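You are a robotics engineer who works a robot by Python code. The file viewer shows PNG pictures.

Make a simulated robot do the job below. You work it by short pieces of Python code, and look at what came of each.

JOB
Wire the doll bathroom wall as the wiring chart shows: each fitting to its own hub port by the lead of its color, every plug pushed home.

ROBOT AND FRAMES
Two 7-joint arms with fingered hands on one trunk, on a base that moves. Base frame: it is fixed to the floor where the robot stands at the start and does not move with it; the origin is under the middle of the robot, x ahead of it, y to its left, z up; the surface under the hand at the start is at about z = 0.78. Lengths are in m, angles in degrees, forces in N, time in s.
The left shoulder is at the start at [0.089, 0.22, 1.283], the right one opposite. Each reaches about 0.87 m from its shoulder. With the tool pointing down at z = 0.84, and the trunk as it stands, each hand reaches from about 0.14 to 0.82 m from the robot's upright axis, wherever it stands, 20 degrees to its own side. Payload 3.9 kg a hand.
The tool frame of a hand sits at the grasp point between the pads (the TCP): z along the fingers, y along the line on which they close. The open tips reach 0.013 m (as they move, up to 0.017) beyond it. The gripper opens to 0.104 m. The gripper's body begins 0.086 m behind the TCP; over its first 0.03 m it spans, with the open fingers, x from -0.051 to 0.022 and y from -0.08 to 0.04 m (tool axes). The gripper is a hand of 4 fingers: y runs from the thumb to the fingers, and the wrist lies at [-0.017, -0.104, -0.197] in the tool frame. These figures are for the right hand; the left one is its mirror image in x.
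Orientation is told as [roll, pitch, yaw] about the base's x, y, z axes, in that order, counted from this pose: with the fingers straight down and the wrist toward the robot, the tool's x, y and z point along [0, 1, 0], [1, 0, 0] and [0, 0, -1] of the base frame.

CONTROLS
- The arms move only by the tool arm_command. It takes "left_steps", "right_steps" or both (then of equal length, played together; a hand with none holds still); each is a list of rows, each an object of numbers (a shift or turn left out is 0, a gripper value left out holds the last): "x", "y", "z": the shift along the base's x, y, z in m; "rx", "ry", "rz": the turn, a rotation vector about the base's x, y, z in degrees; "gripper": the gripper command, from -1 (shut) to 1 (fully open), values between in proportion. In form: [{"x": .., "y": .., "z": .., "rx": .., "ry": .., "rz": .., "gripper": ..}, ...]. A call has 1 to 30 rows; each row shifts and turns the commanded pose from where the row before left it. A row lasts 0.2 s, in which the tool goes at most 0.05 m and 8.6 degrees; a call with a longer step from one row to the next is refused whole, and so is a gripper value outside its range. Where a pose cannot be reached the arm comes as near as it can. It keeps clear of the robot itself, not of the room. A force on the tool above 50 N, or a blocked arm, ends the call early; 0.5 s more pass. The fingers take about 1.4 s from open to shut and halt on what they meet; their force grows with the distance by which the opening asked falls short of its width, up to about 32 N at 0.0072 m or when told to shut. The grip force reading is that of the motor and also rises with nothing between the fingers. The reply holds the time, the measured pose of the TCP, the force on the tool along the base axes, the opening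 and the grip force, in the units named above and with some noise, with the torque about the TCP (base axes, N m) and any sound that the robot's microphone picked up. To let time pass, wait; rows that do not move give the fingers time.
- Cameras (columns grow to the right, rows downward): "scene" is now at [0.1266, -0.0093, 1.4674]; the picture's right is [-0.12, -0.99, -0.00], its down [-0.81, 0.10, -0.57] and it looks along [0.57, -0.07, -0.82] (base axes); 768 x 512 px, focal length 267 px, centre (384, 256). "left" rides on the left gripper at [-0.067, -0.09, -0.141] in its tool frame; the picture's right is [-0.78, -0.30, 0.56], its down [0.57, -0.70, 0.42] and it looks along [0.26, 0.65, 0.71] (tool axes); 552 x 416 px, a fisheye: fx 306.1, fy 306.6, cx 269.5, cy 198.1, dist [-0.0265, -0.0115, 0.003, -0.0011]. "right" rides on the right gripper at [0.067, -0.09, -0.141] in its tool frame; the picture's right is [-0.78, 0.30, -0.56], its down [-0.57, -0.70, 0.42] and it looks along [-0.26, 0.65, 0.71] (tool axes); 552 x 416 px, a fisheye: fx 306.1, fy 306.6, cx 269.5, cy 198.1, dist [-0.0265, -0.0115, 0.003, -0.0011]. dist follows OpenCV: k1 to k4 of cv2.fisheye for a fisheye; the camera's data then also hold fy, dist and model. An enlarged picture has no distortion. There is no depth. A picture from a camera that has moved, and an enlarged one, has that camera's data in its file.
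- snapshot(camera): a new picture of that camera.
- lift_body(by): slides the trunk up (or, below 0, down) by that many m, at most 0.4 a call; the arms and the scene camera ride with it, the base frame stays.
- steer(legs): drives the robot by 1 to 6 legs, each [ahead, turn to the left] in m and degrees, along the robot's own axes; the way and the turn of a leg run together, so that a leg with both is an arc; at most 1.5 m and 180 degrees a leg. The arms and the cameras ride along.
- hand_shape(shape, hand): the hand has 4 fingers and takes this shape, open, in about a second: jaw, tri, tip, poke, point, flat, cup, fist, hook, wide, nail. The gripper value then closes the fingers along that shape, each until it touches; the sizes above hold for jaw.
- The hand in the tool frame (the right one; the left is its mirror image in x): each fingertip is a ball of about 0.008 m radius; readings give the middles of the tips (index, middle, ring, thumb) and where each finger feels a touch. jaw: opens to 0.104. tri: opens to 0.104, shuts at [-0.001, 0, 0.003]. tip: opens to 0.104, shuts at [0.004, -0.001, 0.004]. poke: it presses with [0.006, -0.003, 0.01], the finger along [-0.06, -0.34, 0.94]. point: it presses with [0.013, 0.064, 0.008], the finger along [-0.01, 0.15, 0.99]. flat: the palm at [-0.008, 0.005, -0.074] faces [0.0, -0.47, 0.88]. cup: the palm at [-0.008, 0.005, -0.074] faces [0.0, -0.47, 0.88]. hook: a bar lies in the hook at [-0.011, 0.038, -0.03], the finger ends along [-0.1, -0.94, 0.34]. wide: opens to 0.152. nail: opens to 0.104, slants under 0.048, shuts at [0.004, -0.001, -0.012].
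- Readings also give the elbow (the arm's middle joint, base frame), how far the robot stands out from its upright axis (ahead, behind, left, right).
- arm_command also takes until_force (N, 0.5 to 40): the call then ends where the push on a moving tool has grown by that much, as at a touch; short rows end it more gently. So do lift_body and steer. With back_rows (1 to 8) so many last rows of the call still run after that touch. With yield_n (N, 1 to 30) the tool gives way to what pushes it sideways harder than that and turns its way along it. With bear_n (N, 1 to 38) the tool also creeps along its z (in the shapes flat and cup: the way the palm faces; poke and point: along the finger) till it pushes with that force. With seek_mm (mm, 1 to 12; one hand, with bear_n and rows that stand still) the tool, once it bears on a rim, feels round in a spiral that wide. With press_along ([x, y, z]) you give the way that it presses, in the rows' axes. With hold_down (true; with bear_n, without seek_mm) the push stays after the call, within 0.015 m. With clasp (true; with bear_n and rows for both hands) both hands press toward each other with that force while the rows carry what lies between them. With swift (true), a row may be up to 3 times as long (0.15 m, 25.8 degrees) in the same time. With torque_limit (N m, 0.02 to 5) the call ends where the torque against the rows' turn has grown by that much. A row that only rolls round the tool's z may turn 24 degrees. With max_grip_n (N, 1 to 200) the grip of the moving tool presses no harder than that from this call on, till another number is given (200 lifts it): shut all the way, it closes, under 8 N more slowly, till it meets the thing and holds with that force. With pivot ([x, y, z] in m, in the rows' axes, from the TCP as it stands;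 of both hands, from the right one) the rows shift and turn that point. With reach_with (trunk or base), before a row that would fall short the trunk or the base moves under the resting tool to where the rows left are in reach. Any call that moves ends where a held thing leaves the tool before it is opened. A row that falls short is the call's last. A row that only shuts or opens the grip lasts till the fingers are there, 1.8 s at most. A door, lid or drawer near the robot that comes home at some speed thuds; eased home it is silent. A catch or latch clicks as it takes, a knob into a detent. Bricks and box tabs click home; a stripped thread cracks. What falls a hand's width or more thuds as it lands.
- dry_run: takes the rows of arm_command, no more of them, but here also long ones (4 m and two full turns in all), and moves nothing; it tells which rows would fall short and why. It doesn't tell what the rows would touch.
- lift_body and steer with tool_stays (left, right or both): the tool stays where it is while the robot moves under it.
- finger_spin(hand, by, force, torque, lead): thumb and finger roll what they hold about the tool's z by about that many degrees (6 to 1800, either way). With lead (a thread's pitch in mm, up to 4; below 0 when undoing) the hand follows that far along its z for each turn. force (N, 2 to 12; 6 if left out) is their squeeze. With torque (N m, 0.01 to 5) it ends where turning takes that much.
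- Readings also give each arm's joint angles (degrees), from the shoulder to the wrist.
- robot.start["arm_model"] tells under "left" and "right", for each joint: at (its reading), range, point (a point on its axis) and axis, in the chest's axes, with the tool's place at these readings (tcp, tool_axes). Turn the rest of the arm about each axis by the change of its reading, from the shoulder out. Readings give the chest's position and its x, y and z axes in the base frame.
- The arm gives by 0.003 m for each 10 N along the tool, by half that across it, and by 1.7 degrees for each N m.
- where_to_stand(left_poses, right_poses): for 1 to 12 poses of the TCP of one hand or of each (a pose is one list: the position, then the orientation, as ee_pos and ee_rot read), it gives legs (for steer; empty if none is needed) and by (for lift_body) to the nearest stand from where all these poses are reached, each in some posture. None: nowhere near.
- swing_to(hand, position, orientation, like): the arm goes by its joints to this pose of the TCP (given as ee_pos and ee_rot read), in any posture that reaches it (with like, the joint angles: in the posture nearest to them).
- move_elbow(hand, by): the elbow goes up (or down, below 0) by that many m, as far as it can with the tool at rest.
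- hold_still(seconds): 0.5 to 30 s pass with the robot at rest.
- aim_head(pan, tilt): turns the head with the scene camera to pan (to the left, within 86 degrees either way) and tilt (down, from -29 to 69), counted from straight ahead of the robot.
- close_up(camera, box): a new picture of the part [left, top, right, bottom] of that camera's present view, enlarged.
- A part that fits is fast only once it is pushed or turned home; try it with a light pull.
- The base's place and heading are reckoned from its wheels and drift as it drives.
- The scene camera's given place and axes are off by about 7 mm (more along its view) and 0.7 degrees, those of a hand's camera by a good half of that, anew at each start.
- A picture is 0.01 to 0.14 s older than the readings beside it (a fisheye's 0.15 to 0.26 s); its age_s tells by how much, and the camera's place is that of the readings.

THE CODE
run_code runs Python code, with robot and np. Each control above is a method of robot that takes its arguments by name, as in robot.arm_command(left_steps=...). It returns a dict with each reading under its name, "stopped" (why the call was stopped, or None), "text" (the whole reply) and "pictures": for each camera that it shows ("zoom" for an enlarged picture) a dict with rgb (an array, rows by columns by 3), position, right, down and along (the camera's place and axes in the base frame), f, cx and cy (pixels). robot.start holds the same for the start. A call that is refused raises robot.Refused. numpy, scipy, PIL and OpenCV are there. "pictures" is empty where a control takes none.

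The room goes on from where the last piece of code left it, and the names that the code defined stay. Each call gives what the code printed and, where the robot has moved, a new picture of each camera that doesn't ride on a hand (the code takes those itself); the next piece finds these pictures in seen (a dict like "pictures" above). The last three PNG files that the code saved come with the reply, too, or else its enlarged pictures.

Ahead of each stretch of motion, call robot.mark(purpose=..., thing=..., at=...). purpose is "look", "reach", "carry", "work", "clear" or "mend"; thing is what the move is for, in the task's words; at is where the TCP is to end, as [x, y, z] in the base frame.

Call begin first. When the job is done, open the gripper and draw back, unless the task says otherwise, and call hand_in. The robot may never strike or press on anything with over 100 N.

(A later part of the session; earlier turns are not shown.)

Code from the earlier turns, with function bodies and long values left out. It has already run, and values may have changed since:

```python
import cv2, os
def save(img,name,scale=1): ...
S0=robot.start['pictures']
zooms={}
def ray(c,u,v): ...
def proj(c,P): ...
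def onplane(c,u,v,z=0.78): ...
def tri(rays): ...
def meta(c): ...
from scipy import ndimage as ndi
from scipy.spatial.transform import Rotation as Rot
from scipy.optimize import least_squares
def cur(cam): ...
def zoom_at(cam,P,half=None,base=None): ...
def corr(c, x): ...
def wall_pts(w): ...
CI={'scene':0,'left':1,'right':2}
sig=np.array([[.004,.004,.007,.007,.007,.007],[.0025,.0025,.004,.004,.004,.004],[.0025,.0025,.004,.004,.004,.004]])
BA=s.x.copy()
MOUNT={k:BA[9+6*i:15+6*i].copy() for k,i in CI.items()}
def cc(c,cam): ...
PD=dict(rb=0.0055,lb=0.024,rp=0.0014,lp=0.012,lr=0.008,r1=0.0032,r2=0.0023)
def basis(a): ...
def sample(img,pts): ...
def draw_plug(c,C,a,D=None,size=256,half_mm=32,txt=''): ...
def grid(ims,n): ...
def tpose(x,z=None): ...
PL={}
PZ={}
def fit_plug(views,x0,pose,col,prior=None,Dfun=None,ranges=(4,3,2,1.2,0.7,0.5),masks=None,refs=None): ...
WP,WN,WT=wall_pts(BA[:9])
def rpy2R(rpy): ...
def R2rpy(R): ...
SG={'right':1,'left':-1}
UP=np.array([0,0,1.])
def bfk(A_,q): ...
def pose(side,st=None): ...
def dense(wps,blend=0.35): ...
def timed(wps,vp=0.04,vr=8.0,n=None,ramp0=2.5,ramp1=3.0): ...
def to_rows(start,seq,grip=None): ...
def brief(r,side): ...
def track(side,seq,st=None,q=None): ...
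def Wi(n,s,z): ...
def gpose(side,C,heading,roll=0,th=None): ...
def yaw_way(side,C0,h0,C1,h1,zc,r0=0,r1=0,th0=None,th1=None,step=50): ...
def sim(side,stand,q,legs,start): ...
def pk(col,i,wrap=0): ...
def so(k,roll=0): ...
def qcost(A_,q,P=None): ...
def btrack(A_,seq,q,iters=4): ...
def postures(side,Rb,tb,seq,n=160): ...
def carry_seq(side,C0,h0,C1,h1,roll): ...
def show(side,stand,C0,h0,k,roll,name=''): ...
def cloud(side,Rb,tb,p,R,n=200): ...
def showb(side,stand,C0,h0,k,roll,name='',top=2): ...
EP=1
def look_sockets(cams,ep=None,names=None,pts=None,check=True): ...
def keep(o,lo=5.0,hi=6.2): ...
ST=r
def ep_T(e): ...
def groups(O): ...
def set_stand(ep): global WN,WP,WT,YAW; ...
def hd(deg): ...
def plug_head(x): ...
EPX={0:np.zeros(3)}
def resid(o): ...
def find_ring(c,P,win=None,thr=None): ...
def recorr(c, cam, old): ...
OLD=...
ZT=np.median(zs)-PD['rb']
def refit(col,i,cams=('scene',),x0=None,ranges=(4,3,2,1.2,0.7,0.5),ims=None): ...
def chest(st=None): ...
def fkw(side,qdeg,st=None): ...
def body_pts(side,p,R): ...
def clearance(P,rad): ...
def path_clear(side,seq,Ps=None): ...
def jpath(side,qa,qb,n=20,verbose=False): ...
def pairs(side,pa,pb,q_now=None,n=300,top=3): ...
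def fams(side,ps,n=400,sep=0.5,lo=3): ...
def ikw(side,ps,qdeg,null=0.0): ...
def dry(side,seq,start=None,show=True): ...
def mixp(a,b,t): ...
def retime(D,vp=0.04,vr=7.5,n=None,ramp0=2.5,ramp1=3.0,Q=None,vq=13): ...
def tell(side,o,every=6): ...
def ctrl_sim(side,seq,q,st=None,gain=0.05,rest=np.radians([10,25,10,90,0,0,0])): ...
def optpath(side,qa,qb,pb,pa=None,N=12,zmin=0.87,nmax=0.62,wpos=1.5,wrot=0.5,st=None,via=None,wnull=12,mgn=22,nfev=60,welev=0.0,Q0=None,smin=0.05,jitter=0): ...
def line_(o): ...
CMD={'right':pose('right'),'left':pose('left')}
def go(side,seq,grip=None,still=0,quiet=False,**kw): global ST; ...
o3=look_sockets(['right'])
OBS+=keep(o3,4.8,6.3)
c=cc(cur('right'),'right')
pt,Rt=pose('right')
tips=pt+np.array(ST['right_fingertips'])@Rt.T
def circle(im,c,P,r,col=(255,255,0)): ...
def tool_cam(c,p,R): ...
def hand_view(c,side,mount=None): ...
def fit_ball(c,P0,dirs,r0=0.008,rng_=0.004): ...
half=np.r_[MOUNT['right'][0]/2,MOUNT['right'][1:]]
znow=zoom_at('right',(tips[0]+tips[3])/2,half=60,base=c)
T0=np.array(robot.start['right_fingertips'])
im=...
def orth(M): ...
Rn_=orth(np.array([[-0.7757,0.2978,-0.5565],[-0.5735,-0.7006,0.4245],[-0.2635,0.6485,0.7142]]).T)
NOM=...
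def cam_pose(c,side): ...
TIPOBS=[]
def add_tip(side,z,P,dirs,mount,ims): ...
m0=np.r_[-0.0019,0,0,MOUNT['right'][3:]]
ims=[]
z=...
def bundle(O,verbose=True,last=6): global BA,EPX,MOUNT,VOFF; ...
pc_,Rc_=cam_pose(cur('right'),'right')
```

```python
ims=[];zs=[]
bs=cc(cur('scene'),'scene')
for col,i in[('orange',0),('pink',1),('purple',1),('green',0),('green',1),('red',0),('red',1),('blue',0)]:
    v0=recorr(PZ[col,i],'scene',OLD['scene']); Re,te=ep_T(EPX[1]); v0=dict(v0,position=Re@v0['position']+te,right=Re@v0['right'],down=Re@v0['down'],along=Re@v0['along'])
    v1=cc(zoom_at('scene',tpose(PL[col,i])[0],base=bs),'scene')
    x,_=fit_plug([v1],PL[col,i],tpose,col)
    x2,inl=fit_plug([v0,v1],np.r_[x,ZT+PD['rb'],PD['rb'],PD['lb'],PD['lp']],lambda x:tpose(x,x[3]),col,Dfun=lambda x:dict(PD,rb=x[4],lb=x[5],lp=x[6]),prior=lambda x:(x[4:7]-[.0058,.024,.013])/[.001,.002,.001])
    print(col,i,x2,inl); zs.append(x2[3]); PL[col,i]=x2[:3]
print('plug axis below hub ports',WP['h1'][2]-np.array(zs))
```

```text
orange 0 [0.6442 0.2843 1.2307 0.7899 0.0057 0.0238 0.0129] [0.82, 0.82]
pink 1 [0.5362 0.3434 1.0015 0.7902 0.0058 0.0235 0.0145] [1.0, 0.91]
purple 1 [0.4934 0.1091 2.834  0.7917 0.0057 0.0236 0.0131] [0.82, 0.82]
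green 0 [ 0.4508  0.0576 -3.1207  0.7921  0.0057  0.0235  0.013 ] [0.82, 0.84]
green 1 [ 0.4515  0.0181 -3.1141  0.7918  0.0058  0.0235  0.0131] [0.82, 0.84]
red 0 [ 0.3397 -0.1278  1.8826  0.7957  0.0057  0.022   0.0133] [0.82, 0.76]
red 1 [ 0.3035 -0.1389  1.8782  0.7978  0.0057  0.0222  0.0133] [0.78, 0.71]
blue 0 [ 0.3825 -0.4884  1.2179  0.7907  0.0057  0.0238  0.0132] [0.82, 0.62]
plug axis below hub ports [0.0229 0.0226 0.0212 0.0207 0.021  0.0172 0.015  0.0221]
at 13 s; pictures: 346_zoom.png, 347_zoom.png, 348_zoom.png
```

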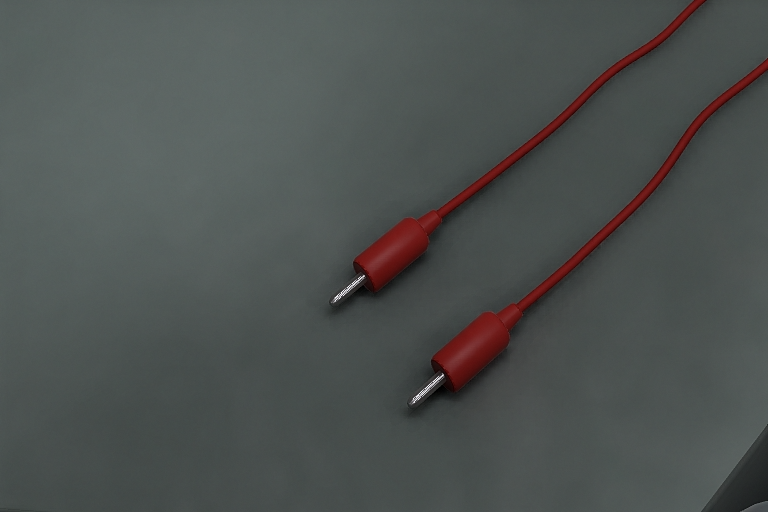

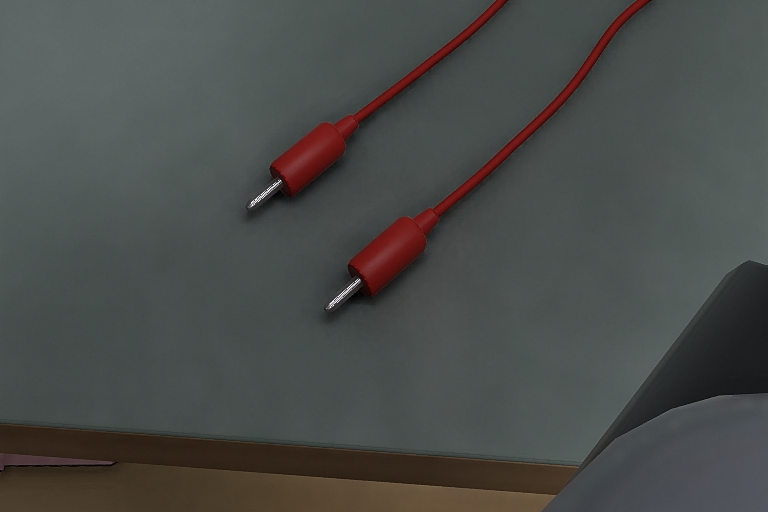

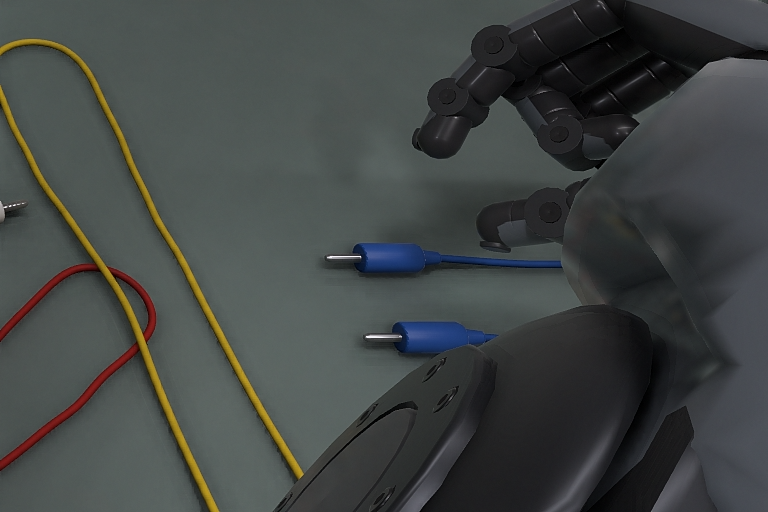

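```python
TH=np.radians(37)
PC={s:np.array([SG[s]*0.0037,-0.0012,0.0038]) for s in SG}
PU={s:np.array([SG[s]*0.0075,0.0265,0.0012]) for s in SG}
def skew(side):
    u=PU[side]/np.linalg.norm(PU[side]); z=np.array([0,0,1.])-u*u[2]; z/=np.linalg.norm(z); return np.stack([np.cross(u,z),u,z],1)
def grasp_R(side,a,roll=0,th=None):
    th=TH if th is None else th
    a=np.array(a,float);a/=np.linalg.norm(a); up=UP-a*(UP@a); up/=np.linalg.norm(up)
    z=a*np.sin(th)-up*np.cos(th); x=SG[side]*(a*np.cos(th)+up*np.sin(th)); R=np.stack([x,np.cross(z,x),z],1)
    return Rot.from_rotvec(a*np.radians(roll)*SG[side]).as_matrix()@R@skew(side).T
def AT(side): return skew(side)@np.array([SG[side]*np.cos(TH),0,np.sin(TH)])
cb=cc(cur('right'),'right'); ZT=0.783
x1=np.array([0.3437,-0.4762,1.2165]); z1=cc(zoom_at('right',tpose(x1)[0],base=cb),'right')
xf,inl=fit_plug([z1],np.r_[x1,0.789],lambda x:tpose(x,x[3]),'blue'); print('blue1 by size',xf,inl)
s1v=cc(zoom_at('scene',tpose(PL['blue',0])[0],base=bs),'scene')
pin,e=tri([ray(s1v,325,259),ray(cc(znow,'right'),143/1.5,563/1.5)]); print('blue0 pin tip',pin,e)
pt,Rt=cam_pose(cur('right'),'right'); tips=pt+np.array(ST['right_fingertips'])@Rt.T
print('tips in scene zoom',proj(s1v,tips[[0,3]]))
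for zt in(0.787,0.789,0.791):
    print(zt,'pin by hand cam',onplane(cc(znow,'right'),143/1.5,563/1.5,zt),'by scene',onplane(s1v,325,259,zt))
# clearances of the hand in the squared grasp
R=grasp_R('right',[1,0,0])
for n,p in dict(camera=[.070,-.098,-.150],ringPIP=[-.033,.03,-.037],ringDIP=[-.031,.003,-.036],midPIP=[-.011,.035,-.032],midDIP=[-.011,.006,-.028],idxMCP=[.013,.024,-.081],wrist=[-.017,-.104,-.197]).items(): print(n,R@(np.array(p)-PC['right']))
```

```text
blue1 by size [ 0.3466 -0.4799  1.216   0.79  ] [0.85]
blue0 pin tip [ 0.3919 -0.4681  0.7862] [np.float64(0.00025280317456696625), np.float64(0.00025280317456711674)]
tips in scene zoom [[436.8853 139.6713]
 [498.147  223.5822]]
0.787 pin by hand cam [ 0.3917 -0.4683  0.787 ] by scene [ 0.3912 -0.4673  0.787 ]
0.789 pin by hand cam [ 0.3906 -0.4686  0.789 ] by scene [ 0.3902 -0.4656  0.789 ]
0.791 pin by hand cam [ 0.3895 -0.469   0.791 ] by scene [ 0.3892 -0.4639  0.791 ]
camera [-0.0185  0.0817  0.1744]
ringPIP [-0.06   -0.0182  0.0069]
ringDIP [-0.0514  0.0071  0.0108]
midPIP [-0.0415 -0.0292  0.0152]
midDIP [-0.0321 -0.0015  0.0158]
idxMCP [-0.05   -0.0231  0.0698]
wrist [-0.1115  0.1132  0.1614]
at 13 s; pictures: 350_zoom.png, 351_zoom.png
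```

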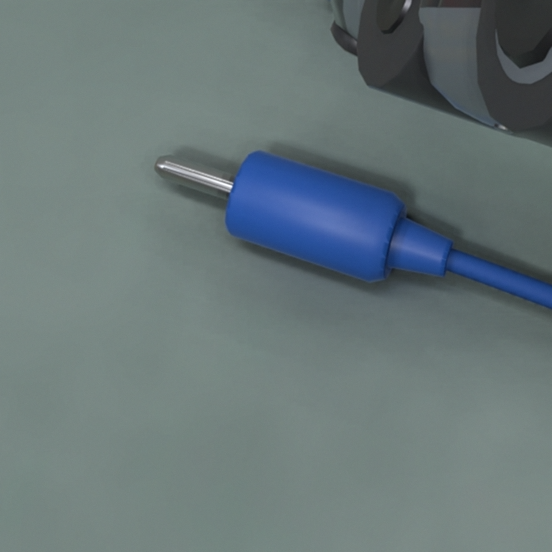

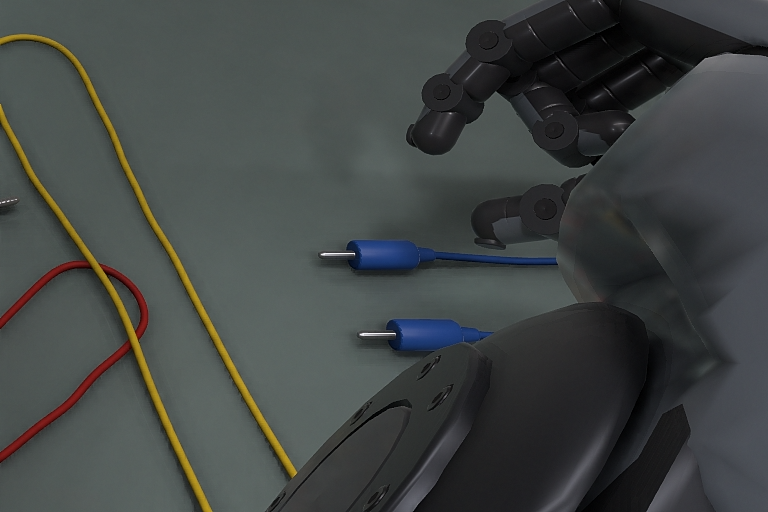

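```python
def rel(side,target,ref=None):
    """command pose that brings the camera-implied tool pose to target"""
    p,R=ref or cam_pose(cur(side),side); D=target[1]@R.T
    return CMD[side][0]+(target[0]-p),D@CMD[side][1]
ZT=0.7825
hB=np.degrees(1.2165-YAW); aB=hd(hB); CB=np.array([0.3912,-0.4685,0.788])-aB*0.0253
ref=cam_pose(cur('right'),'right')
g1=rel('right',gpose('right',CB+UP*0.024,hB),ref); g2=rel('right',gpose('right',CB+UP*0.009,hB),ref)
seq=timed([CMD['right'],g1,g2],vp=0.012,vr=6); print(len(seq)); dry('right',seq)
robot.mark(purpose='reach',thing='blue lead plug',at=(g2[0]-UP*0.007).round(3).tolist())
r=go('right',seq,grip=-0.58,still=1); print(r['right_fingertips'])
def pinch_view(side,name='a.png',half=46,scale=1.5,extra=None):
    c=cc(cur(side),side); p,R=cam_pose(cur(side),side); tips=p+np.array(ST[side+'_fingertips'])@R.T; m=(tips[0]+tips[3])/2
    z=cc(zoom_at(side,m+R@AT(side)*0.006,half=half,base=c),side); im=z['rgb'].copy(); circle(im,z,tips[0],0.008);circle(im,z,tips[3],0.008); save(im,name,scale)
    return z,p,R,tips
z,p,R,tips=pinch_view('right')
x,inl=fit_plug([z],np.r_[CB[:2],1.2165],tpose,'blue'); print(x,inl,'pinch',(tips[0]+tips[3])/2,'tips z',tips[[0,3],2])
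save(draw_plug(z,*tpose(x),size=500),'b.png')
```

```text
7
every row is in reach
t 14.8 stop None | right [0.3804, -0.4952, 0.7965] [36.4, 7.6, -34.4] F [0.6, -0.1, 0.6] open 0.0213 grip 0.0 q [13.8, 131.0, -105.2, 100.6, -113.1, -46.8, -80.7]
    ["right joints allow a turn about the tool's z of: [60.0, -140.0]"]
    off cmd mm [-0.8  0.1  1.3] deg [ 0.24 -0.04  0.16]
[[0.0078, 0.0171, 0.0045], [-0.0105, -0.0028, -0.0461], [-0.0294, -0.0068, -0.0535], [0.0004, -0.0187, 0.0017]]
[ 0.3847 -0.4904  1.227 ] [0.96] pinch [ 0.3828 -0.4906  0.7966] tips z [0.7953 0.7979]
at 15 s; pictures: scene, a.png, b.png
```

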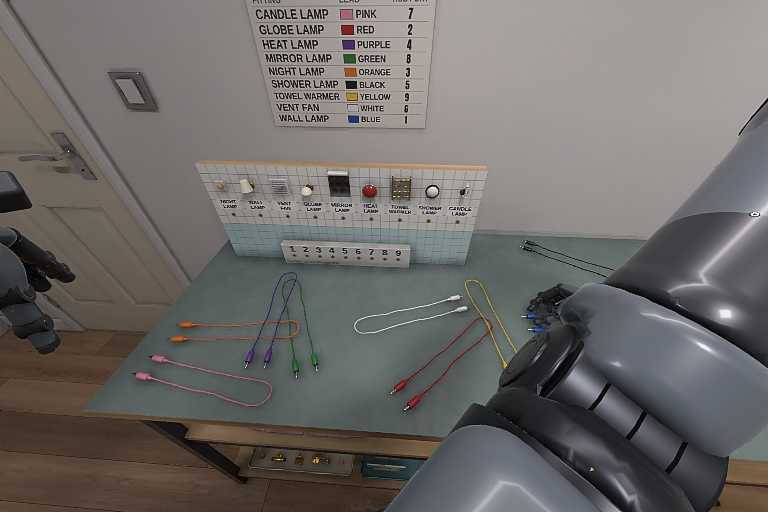

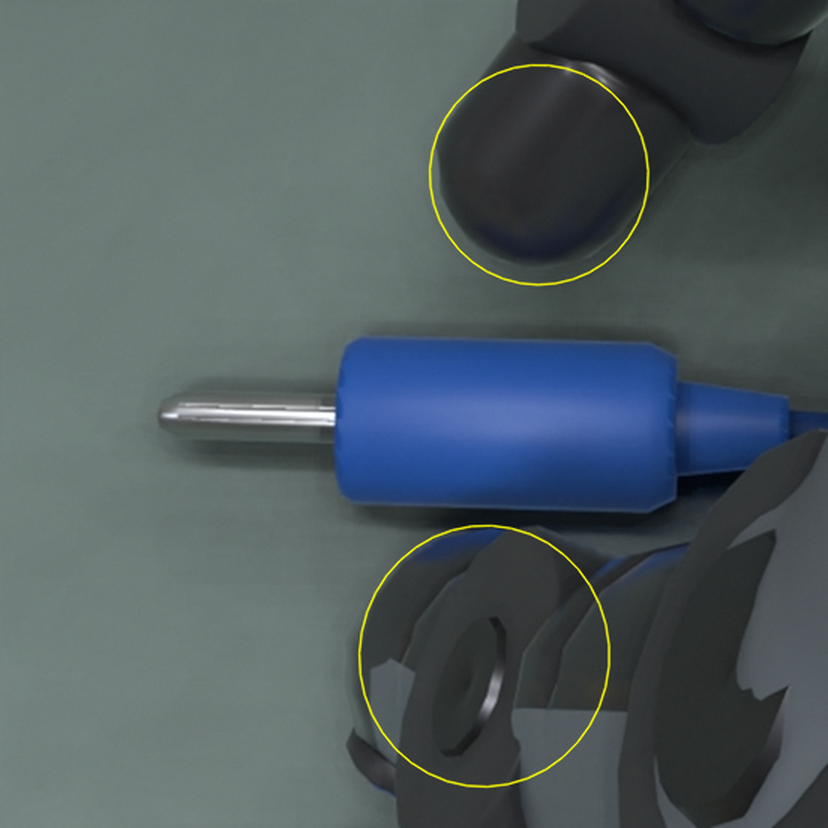

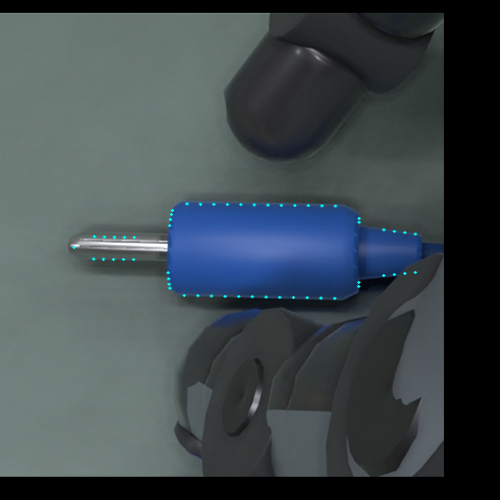

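```python
xf,inl=fit_plug([z],np.r_[x,ZT+PD['rb']],lambda x:tpose(x,x[3]),'blue',ranges=(1,0.6,0.4)); print('by size',xf,inl)
m=(tips[0]+tips[3])/2; d=np.r_[x[:2]-m[:2],0]-aB*0.0005
p0,R_0=CMD['right']; seq=[(p0+d*min(1,(k+1)/2)-UP*s_,R_0) for k,s_ in enumerate(np.cumsum([0.0012]*10))]
r=go('right',seq,until_force=2.5); print(r['right_fingertips'])
z,p,R,tips=pinch_view('right'); print('tips z',tips[[0,3],2],'pinch',(tips[0]+tips[3])/2)
xf,inl=fit_plug([z],np.r_[x,ZT+PD['rb']],lambda x:tpose(x,x[3]),'blue'); print('by size',xf,inl)
```

```text
by size [ 0.3836 -0.4904  1.2218  0.7908] [0.96]
t 16.6 stop stopped in row 7 (right hand): the force on the tool changed by as much as was asked; the commanded pose now lies on the row's line, as far along as the tool got | right [0.3829, -0.4973, 0.791] [36.4, 7.5, -34.4] F [0.2, -0.3, 1.1] open 0.0209 grip 0.0 q [14.0, 129.8, -105.2, 99.7, -112.6, -46.6, -81.0]
    ['right_touch: [-, -, -, [-0.0069, -0.0221, 0.0133]]', "right joints allow a turn about the tool's z of: [130.0, -140.0]", "stopped in row 7 (right hand): the force on the tool changed by as much as was asked; the commanded pose now lies on the row's line, as far along as the tool got"]
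    off cmd mm [0. 0. 0.] deg [0. 0. 0.]
[[0.0078, 0.0171, 0.0045], [-0.0105, -0.0028, -0.0461], [-0.0294, -0.0068, -0.0535], [0.0004, -0.0214, 0.0037]]
tips z [0.7906 0.792 ] pinch [ 0.3846 -0.4912  0.7913]
by size [ 0.3821 -0.4913  1.2183  0.7927] [0.75]
at 17 s; pictures: scene, a.png
```

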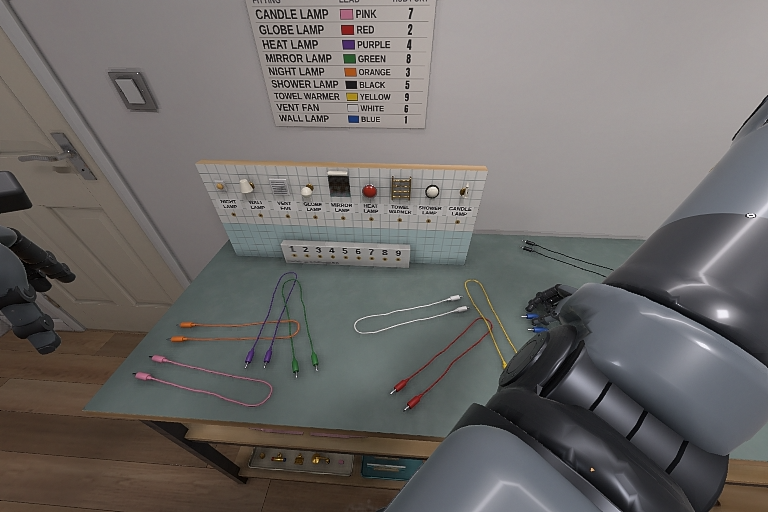

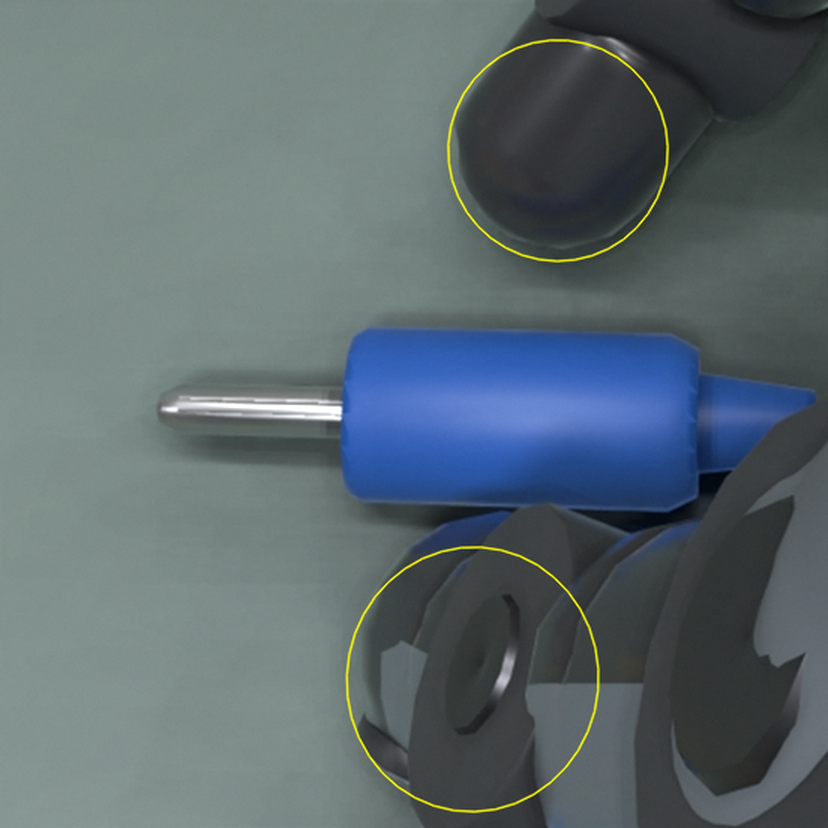

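```python
print('touch z',(p+R@np.array([-0.0069,-0.0221,0.0133]))[2])
r=robot.arm_command(right_steps=[dict(z=-0.0005),dict(gripper=-1),dict(x=0)],max_grip_n=15); ST=r; CMD['right']=(CMD['right'][0]-UP*0.0005,CMD['right'][1]); brief(r,'right'); print(r['right_fingertips'])
z,p,R,tips=pinch_view('right'); print('tips z',tips[[0,3],2],'pinch',(tips[0]+tips[3])/2)
s1v=cc(zoom_at('scene',p,half=40,base=cc(cur('scene'),'scene')),'scene'); save(s1v['rgb'],'b.png')
```

```text
touch z 0.780171705266081
t 17.7 stop None | right [0.3823, -0.4965, 0.7928] [36.4, 7.6, -34.4] F [-0.8, 0.3, 5.3] open 0.0001 grip 11.0 q [13.9, 129.9, -105.2, 99.7, -112.7, -46.7, -80.8]
    ['left_mean force: [-0.07, -0.16, -0.2]', 'right_mean force: [-0.75, 0.43, 3.0]', 'right_touch: [[0.0048, 0.0042, 0.0064], -, -, [-0.0029, -0.0119, 0.0114]]', "right joints allow a turn about the tool's z of: [130.0, -140.0]"]
[[0.0075, 0.0087, 0.0043], [-0.0105, -0.0028, -0.0461], [-0.0294, -0.0068, -0.0535], [0.0014, -0.013, 0.0045]]
tips z [0.7926 0.7917] pinch [ 0.3845 -0.4921  0.7921]
at 18 s; pictures: scene, a.png, b.png
```

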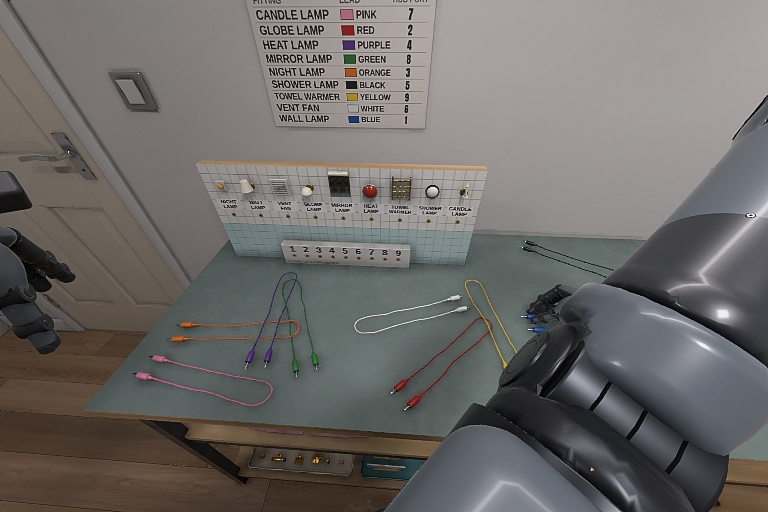

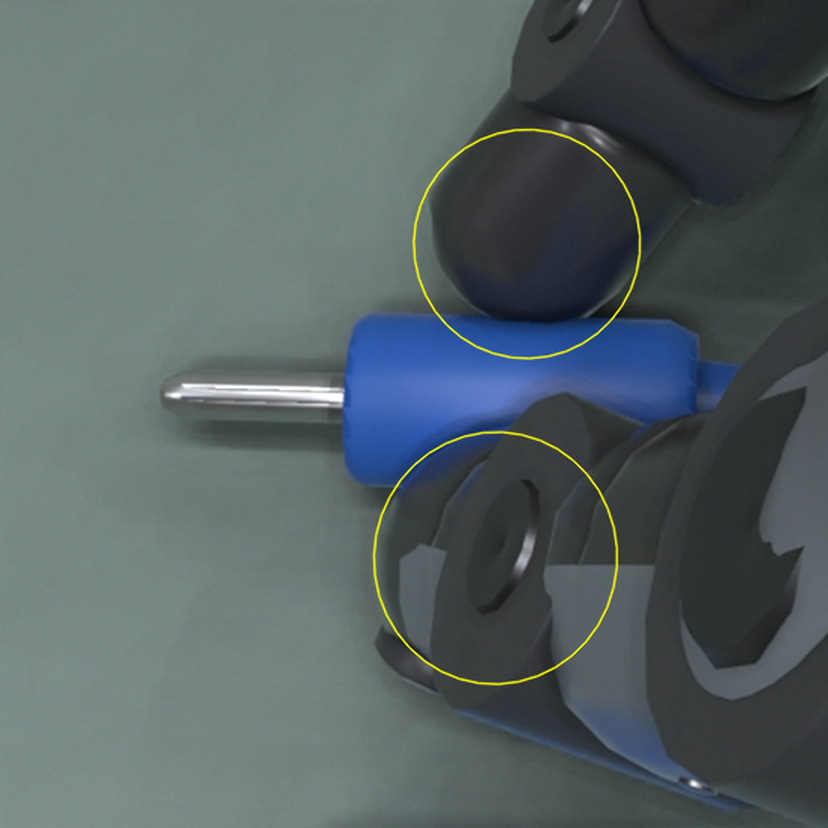

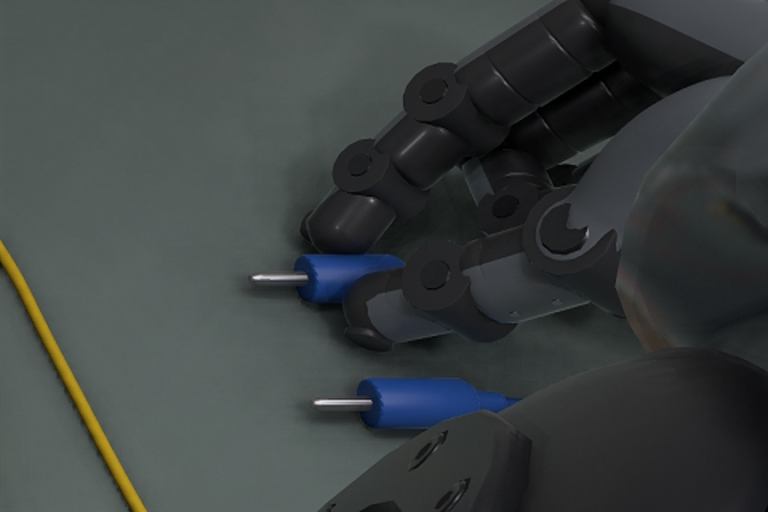

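```python
robot.mark(purpose='carry',thing='blue lead plug to hub port 1',at=(WP['h1']-WN*0.015).round(3).tolist())
p0,R_0=CMD['right']; seq=[(p0+UP*s_,R_0) for s_ in np.cumsum([0.003,0.006,0.008,0.010,0.008,0.005])]
r=go('right',seq,still=1); print(r['right_fingertips'])
z,p,R,tips=pinch_view('right')
s1v=cc(zoom_at('scene',p,half=40,base=cc(cur('scene'),'scene')),'scene'); save(s1v['rgb'],'b.png')
```

```text
t 19.6 stop None | right [0.38, -0.4965, 0.8299] [36.4, 7.5, -34.4] F [0.0, 0.0, 0.6] open 0.0001 grip 15.1 q [11.4, 136.9, -101.8, 103.2, -116.5, -47.0, -75.8]
    ["right joints allow a turn about the tool's z of: [40.0, -140.0]"]
    off cmd mm [-2.9  0.8 -0.6] deg [0. 0. 0.]
[[0.0067, 0.001, 0.0021], [-0.0111, -0.0034, -0.0505], [-0.0304, -0.0073, -0.057], [-0.0018, -0.0024, 0.0013]]
at 20 s; pictures: scene, a.png, b.png
```

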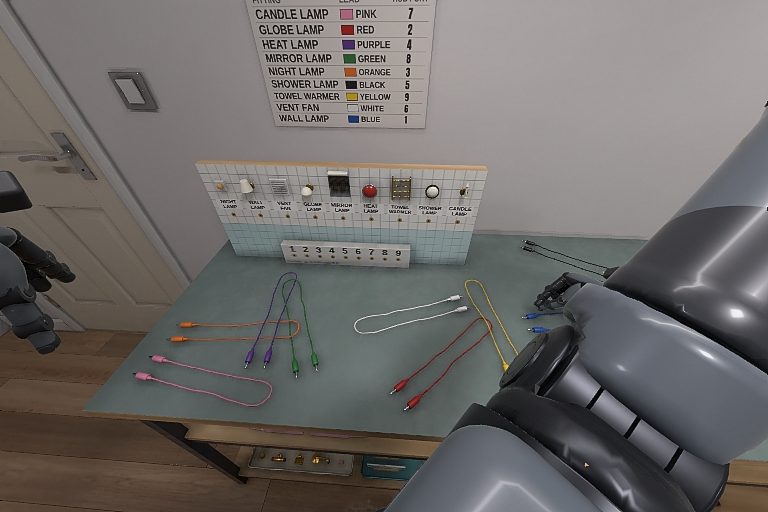

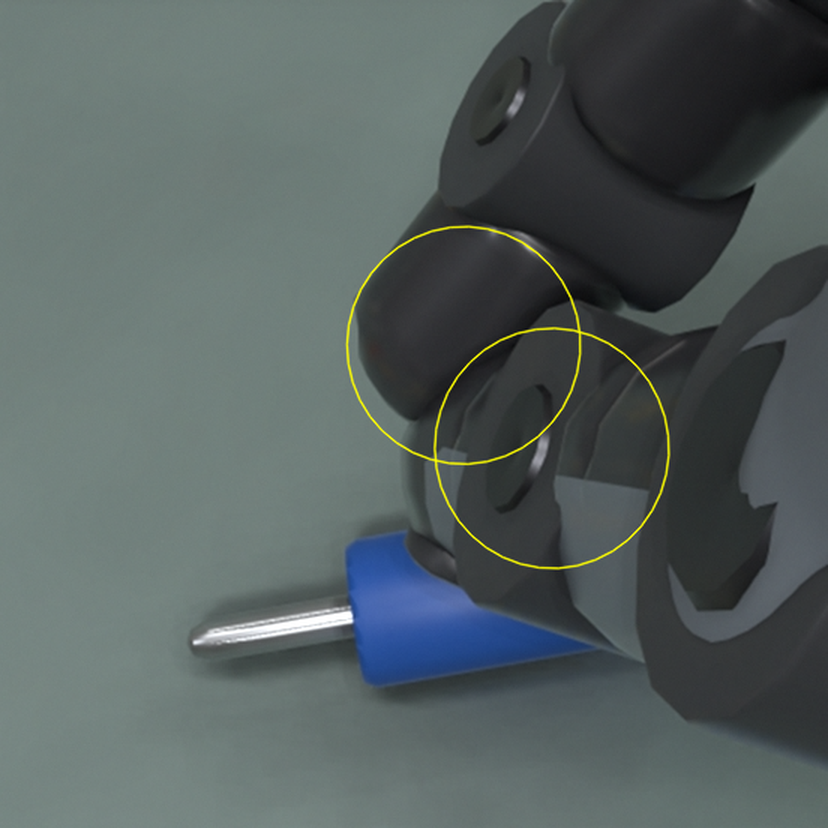

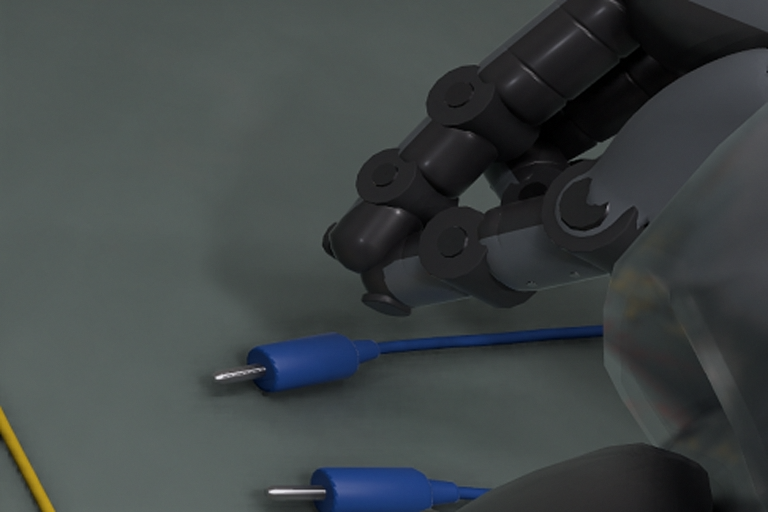

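```python
robot.mark(purpose='mend',thing='blue lead plug',at=[0.382,-0.497,0.785])
r=robot.hand_shape(shape='nail',hand='right'); ST=r; print(r['right_fingertips'],r['right_opening'])
r=robot.arm_command(right_steps=[dict(gripper=-0.585),dict(x=0),dict(x=0)]); ST=r; brief(r,'right'); print(r['right_fingertips'])
z,p,R,tips=pinch_view('right',half=60)
s1v=cc(zoom_at('scene',p,half=40,base=cc(cur('scene'),'scene')),'scene'); im=s1v['rgb'].copy(); circle(im,s1v,tips[0],.008);circle(im,s1v,tips[3],.008); save(im,'b.png',1.4)
```

```text
[[0.0122, 0.0547, 0.0043], [-0.0105, -0.0025, -0.0462], [-0.0301, -0.0074, -0.0547], [-0.0007, -0.0562, 0.0019]] 0.094
t 23.1 stop None | right [0.38, -0.4964, 0.8298] [36.4, 7.5, -34.4] F [-0.3, 0.6, -0.1] open 0.0221 grip 0.0 q [11.5, 136.8, -101.8, 103.2, -116.5, -47.0, -75.9]
    ['left_mean force: [0.01, 0.03, 0.03]', 'right_mean force: [-0.02, -0.05, 0.02]', "right joints allow a turn about the tool's z of: [40.0, -140.0]"]
[[0.0091, 0.0167, -0.0117], [-0.0114, -0.0041, -0.045], [-0.0301, -0.0074, -0.0547], [0.001, -0.0182, -0.0128]]
at 23 s; pictures: scene, a.png, b.png
```

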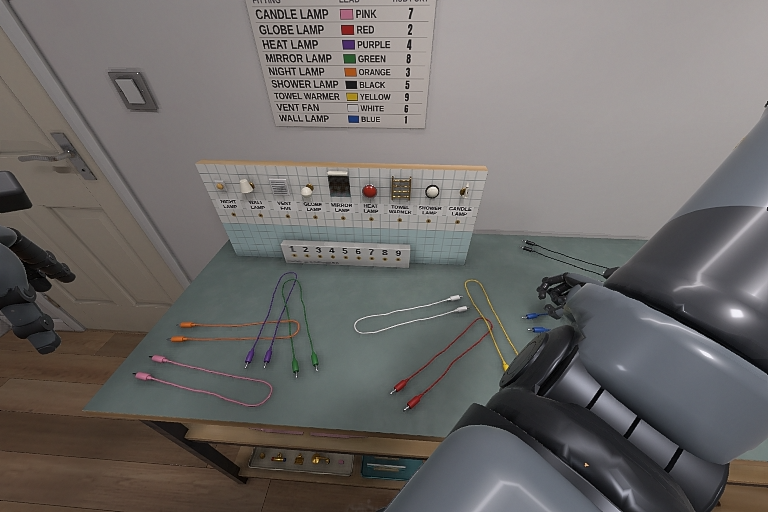

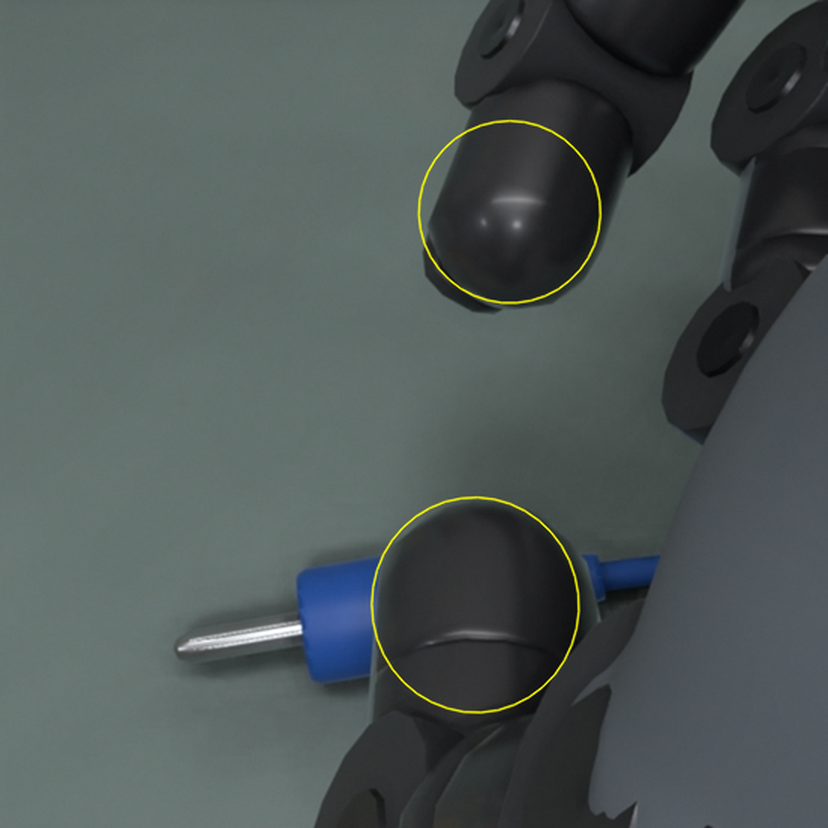

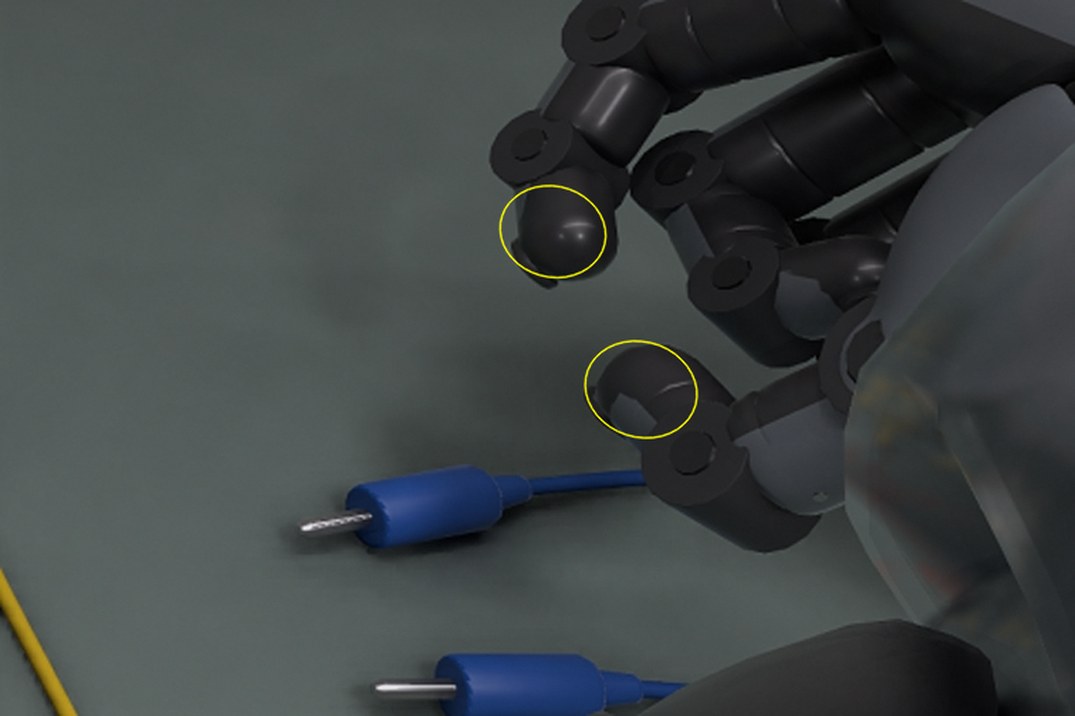

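```python
def T_(P): return R.T@(P-p)
for n,(us,uh) in dict(idx_tip=((566,237),(514,222)),th_tip=((646,388),(478,607)),idx_dip=((528,145),(497,30)),th_ip=((692,452),(367,818)),mid_pip=((676,168),(774,82)),mid_dip=((731,272),(727,338)),pin=((300,528),(174,649)),nail_i=((548,286),(495,311))).items():
    P,e=tri([ray(s1v,us[0]/1.4,us[1]/1.4),ray(z,uh[0]/1.5,uh[1]/1.5)]); print(n,T_(P),P,np.round(e[0],4))
x,inl=fit_plug([z,s1v],np.r_[0.384,-0.491,1.38,0.787],lambda x:tpose(x,x[3]),'blue',refs=[np.array([45,75,150.]),None]); print(x,inl)
save(np.hstack([draw_plug(v,*tpose(x,x[3]),size=400) for v in(z,s1v)]),'a.png')
c=cur('right'); save(c['rgb'],'b.png',1.5)
s2=cc(zoom_at('scene',p+R@np.array([0,0,-0.04]),half=50,base=cc(cur('scene'),'scene')),'scene'); save(s2['rgb'],'c.png',1.3)
```

```text
idx_tip [ 0.009   0.0144 -0.0134] [ 0.3957 -0.5061  0.844 ] 0.0003
th_tip [ 0.0013 -0.0188 -0.0138] [ 0.3644 -0.4924  0.8442] 0.0001
idx_dip [ 0.0185  0.0285 -0.0167] [ 0.4113 -0.5099  0.8504] 0.0003
th_ip [ 0.0058 -0.0399 -0.0181] [ 0.3485 -0.4802  0.8531] 0.001
mid_pip [-0.0017  0.0299 -0.0308] [ 0.3985 -0.531   0.8495] 0.0003
mid_dip [-0.003   0.0022 -0.0317] [ 0.3749 -0.5167  0.8532] 0.0004
pin [-0.0017 -0.0058  0.052 ] [ 0.3899 -0.4655  0.7881] 0.0005
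nail_i [ 0.0043  0.0112 -0.0058] [ 0.3925 -0.503   0.8356] 0.0001
[ 0.3855 -0.4906  1.4241  0.7875] [0.24, 0.82]
at 23 s; pictures: a.png, b.png, c.png
```

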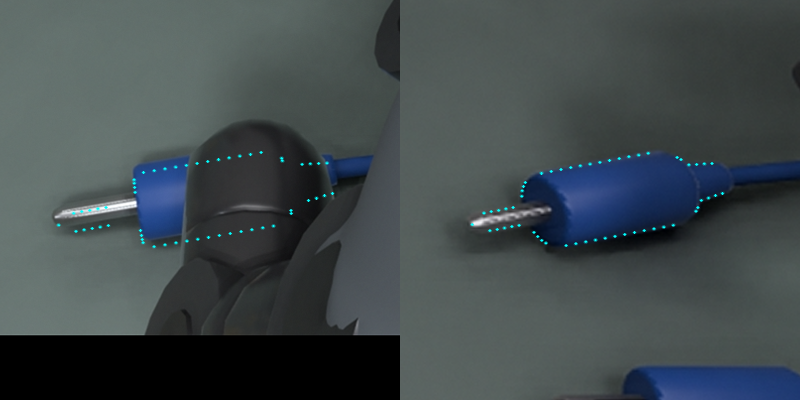

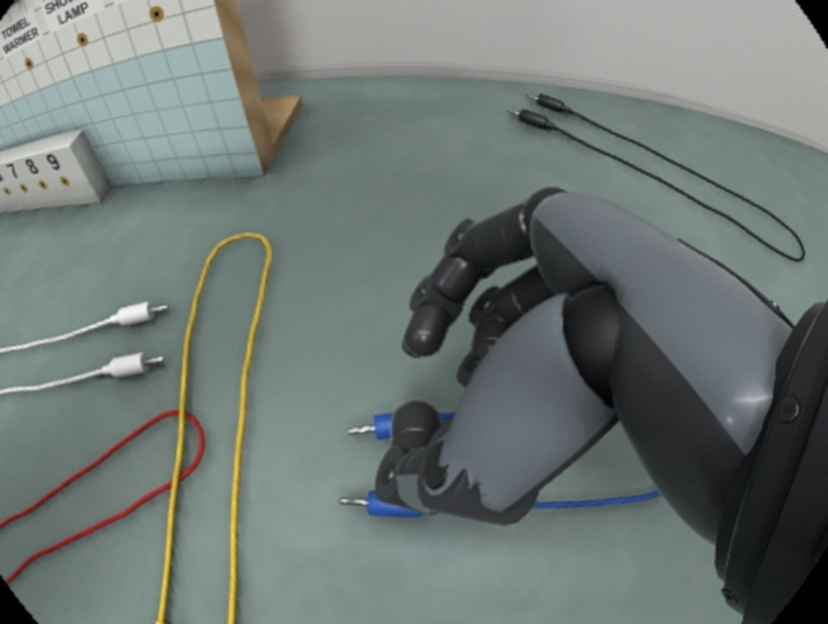

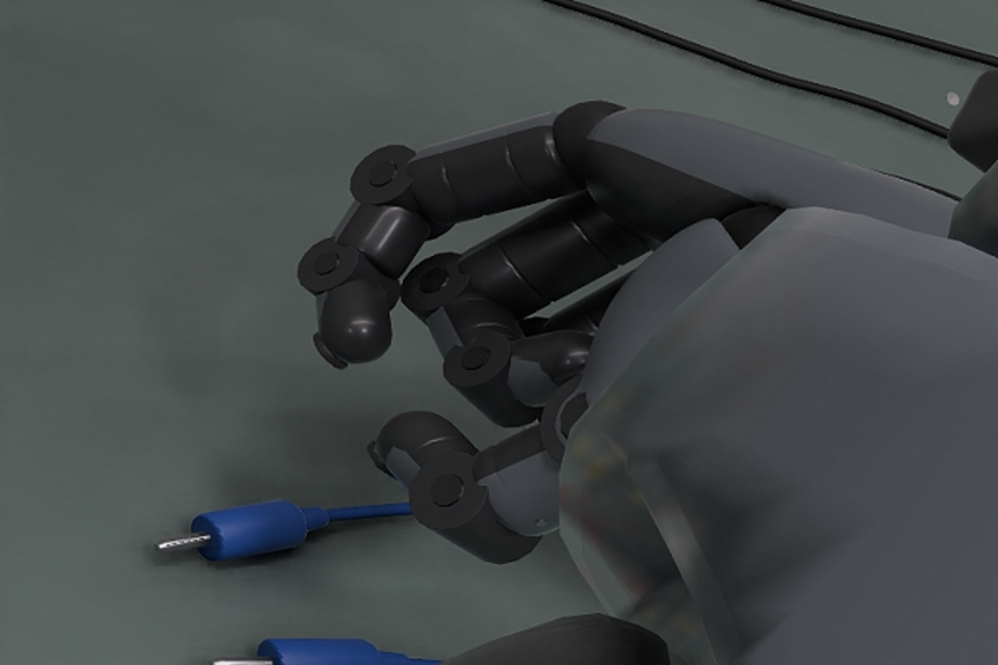

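```python
TH=np.radians(30)
PC={s:np.array([SG[s]*0.0048,-0.0012,-0.0128]) for s in SG}
PU={s:np.array([SG[s]*0.0078,0.0262,0.0007]) for s in SG}
ZT=0.782
R_=grasp_R('right',[1,0,0])
for n,p_ in dict(camera=[.070,-.098,-.150],ringPIP=[-.034,.027,-.037],ringDIP=[-.032,.0,-.040],midPIP=[-.012,.031,-.031],midDIP=[-.012,.002,-.032],idxDIP=[.010,.026,-.017],thIP=[-.004,-.033,-.018],idxMCP=[.013,.024,-.081],wrist=[-.017,-.104,-.197]).items(): print(n,R_@(np.array(p_)-PC['right']))
CB=np.array([0.347,-0.4803,0.788]); hB=np.degrees(1.216-YAW); aB=hd(hB); CB=CB-aB*0.001
ref=cam_pose(cur('right'),'right')
g1=rel('right',gpose('right',CB+UP*0.036,hB),ref); g2=rel('right',gpose('right',CB+UP*0.016,hB),ref)
seq=timed([CMD['right'],g1,g2],vp=0.015,vr=6); print(len(seq)); dry('right',seq)
robot.mark(purpose='mend',thing='blue lead plug',at=(g2[0]-UP*0.012).round(3).tolist())
r=go('right',seq,still=1); print(r['right_fingertips'])
z,p,R,tips=pinch_view('right')
x,inl=fit_plug([z],np.r_[CB[:2],1.216],tpose,'blue',refs=[np.array([45,75,150.])]); print(x,inl,'pinch',p+R@PC['right'])
save(draw_plug(z,*tpose(x),size=500),'b.png')
```

```text
camera [0.0104 0.0777 0.1622]
ringPIP [-0.0515 -0.0153 -0.0013]
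ringDIP [-0.0443  0.01    0.0055]
midPIP [-0.0313 -0.0256  0.0037]
midDIP [-0.0243  0.0022  0.0081]
idxDIP [-0.0049 -0.0274  0.0029]
thIP [-0.0016  0.0331  0.0041]
idxMCP [-0.0338 -0.0247  0.06  ]
wrist [-0.0834  0.1094  0.1614]
7
every row is in reach
t 24.8 stop None | right [0.3475, -0.4779, 0.7911] [29.4, 6.9, -35.7] F [-0.1, 0.3, 0.3] open 0.0224 grip 0.0 q [13.7, 135.7, -107.4, 109.6, -108.5, -41.1, -92.3]
    ["right joints allow a turn about the tool's z of: [40.0, -130.0]"]
    off cmd mm [-0.3  2.5  0.1] deg [ 0.1  -0.07 -0.3 ]
[[0.0099, 0.0183, -0.0121], [-0.0111, -0.0032, -0.0455], [-0.0301, -0.0074, -0.0547], [0.001, -0.0182, -0.0128]]
[ 0.3474 -0.4864  1.2243] [0.35] pinch [ 0.3468 -0.48    0.8044]
at 25 s; pictures: scene, a.png, b.png
```

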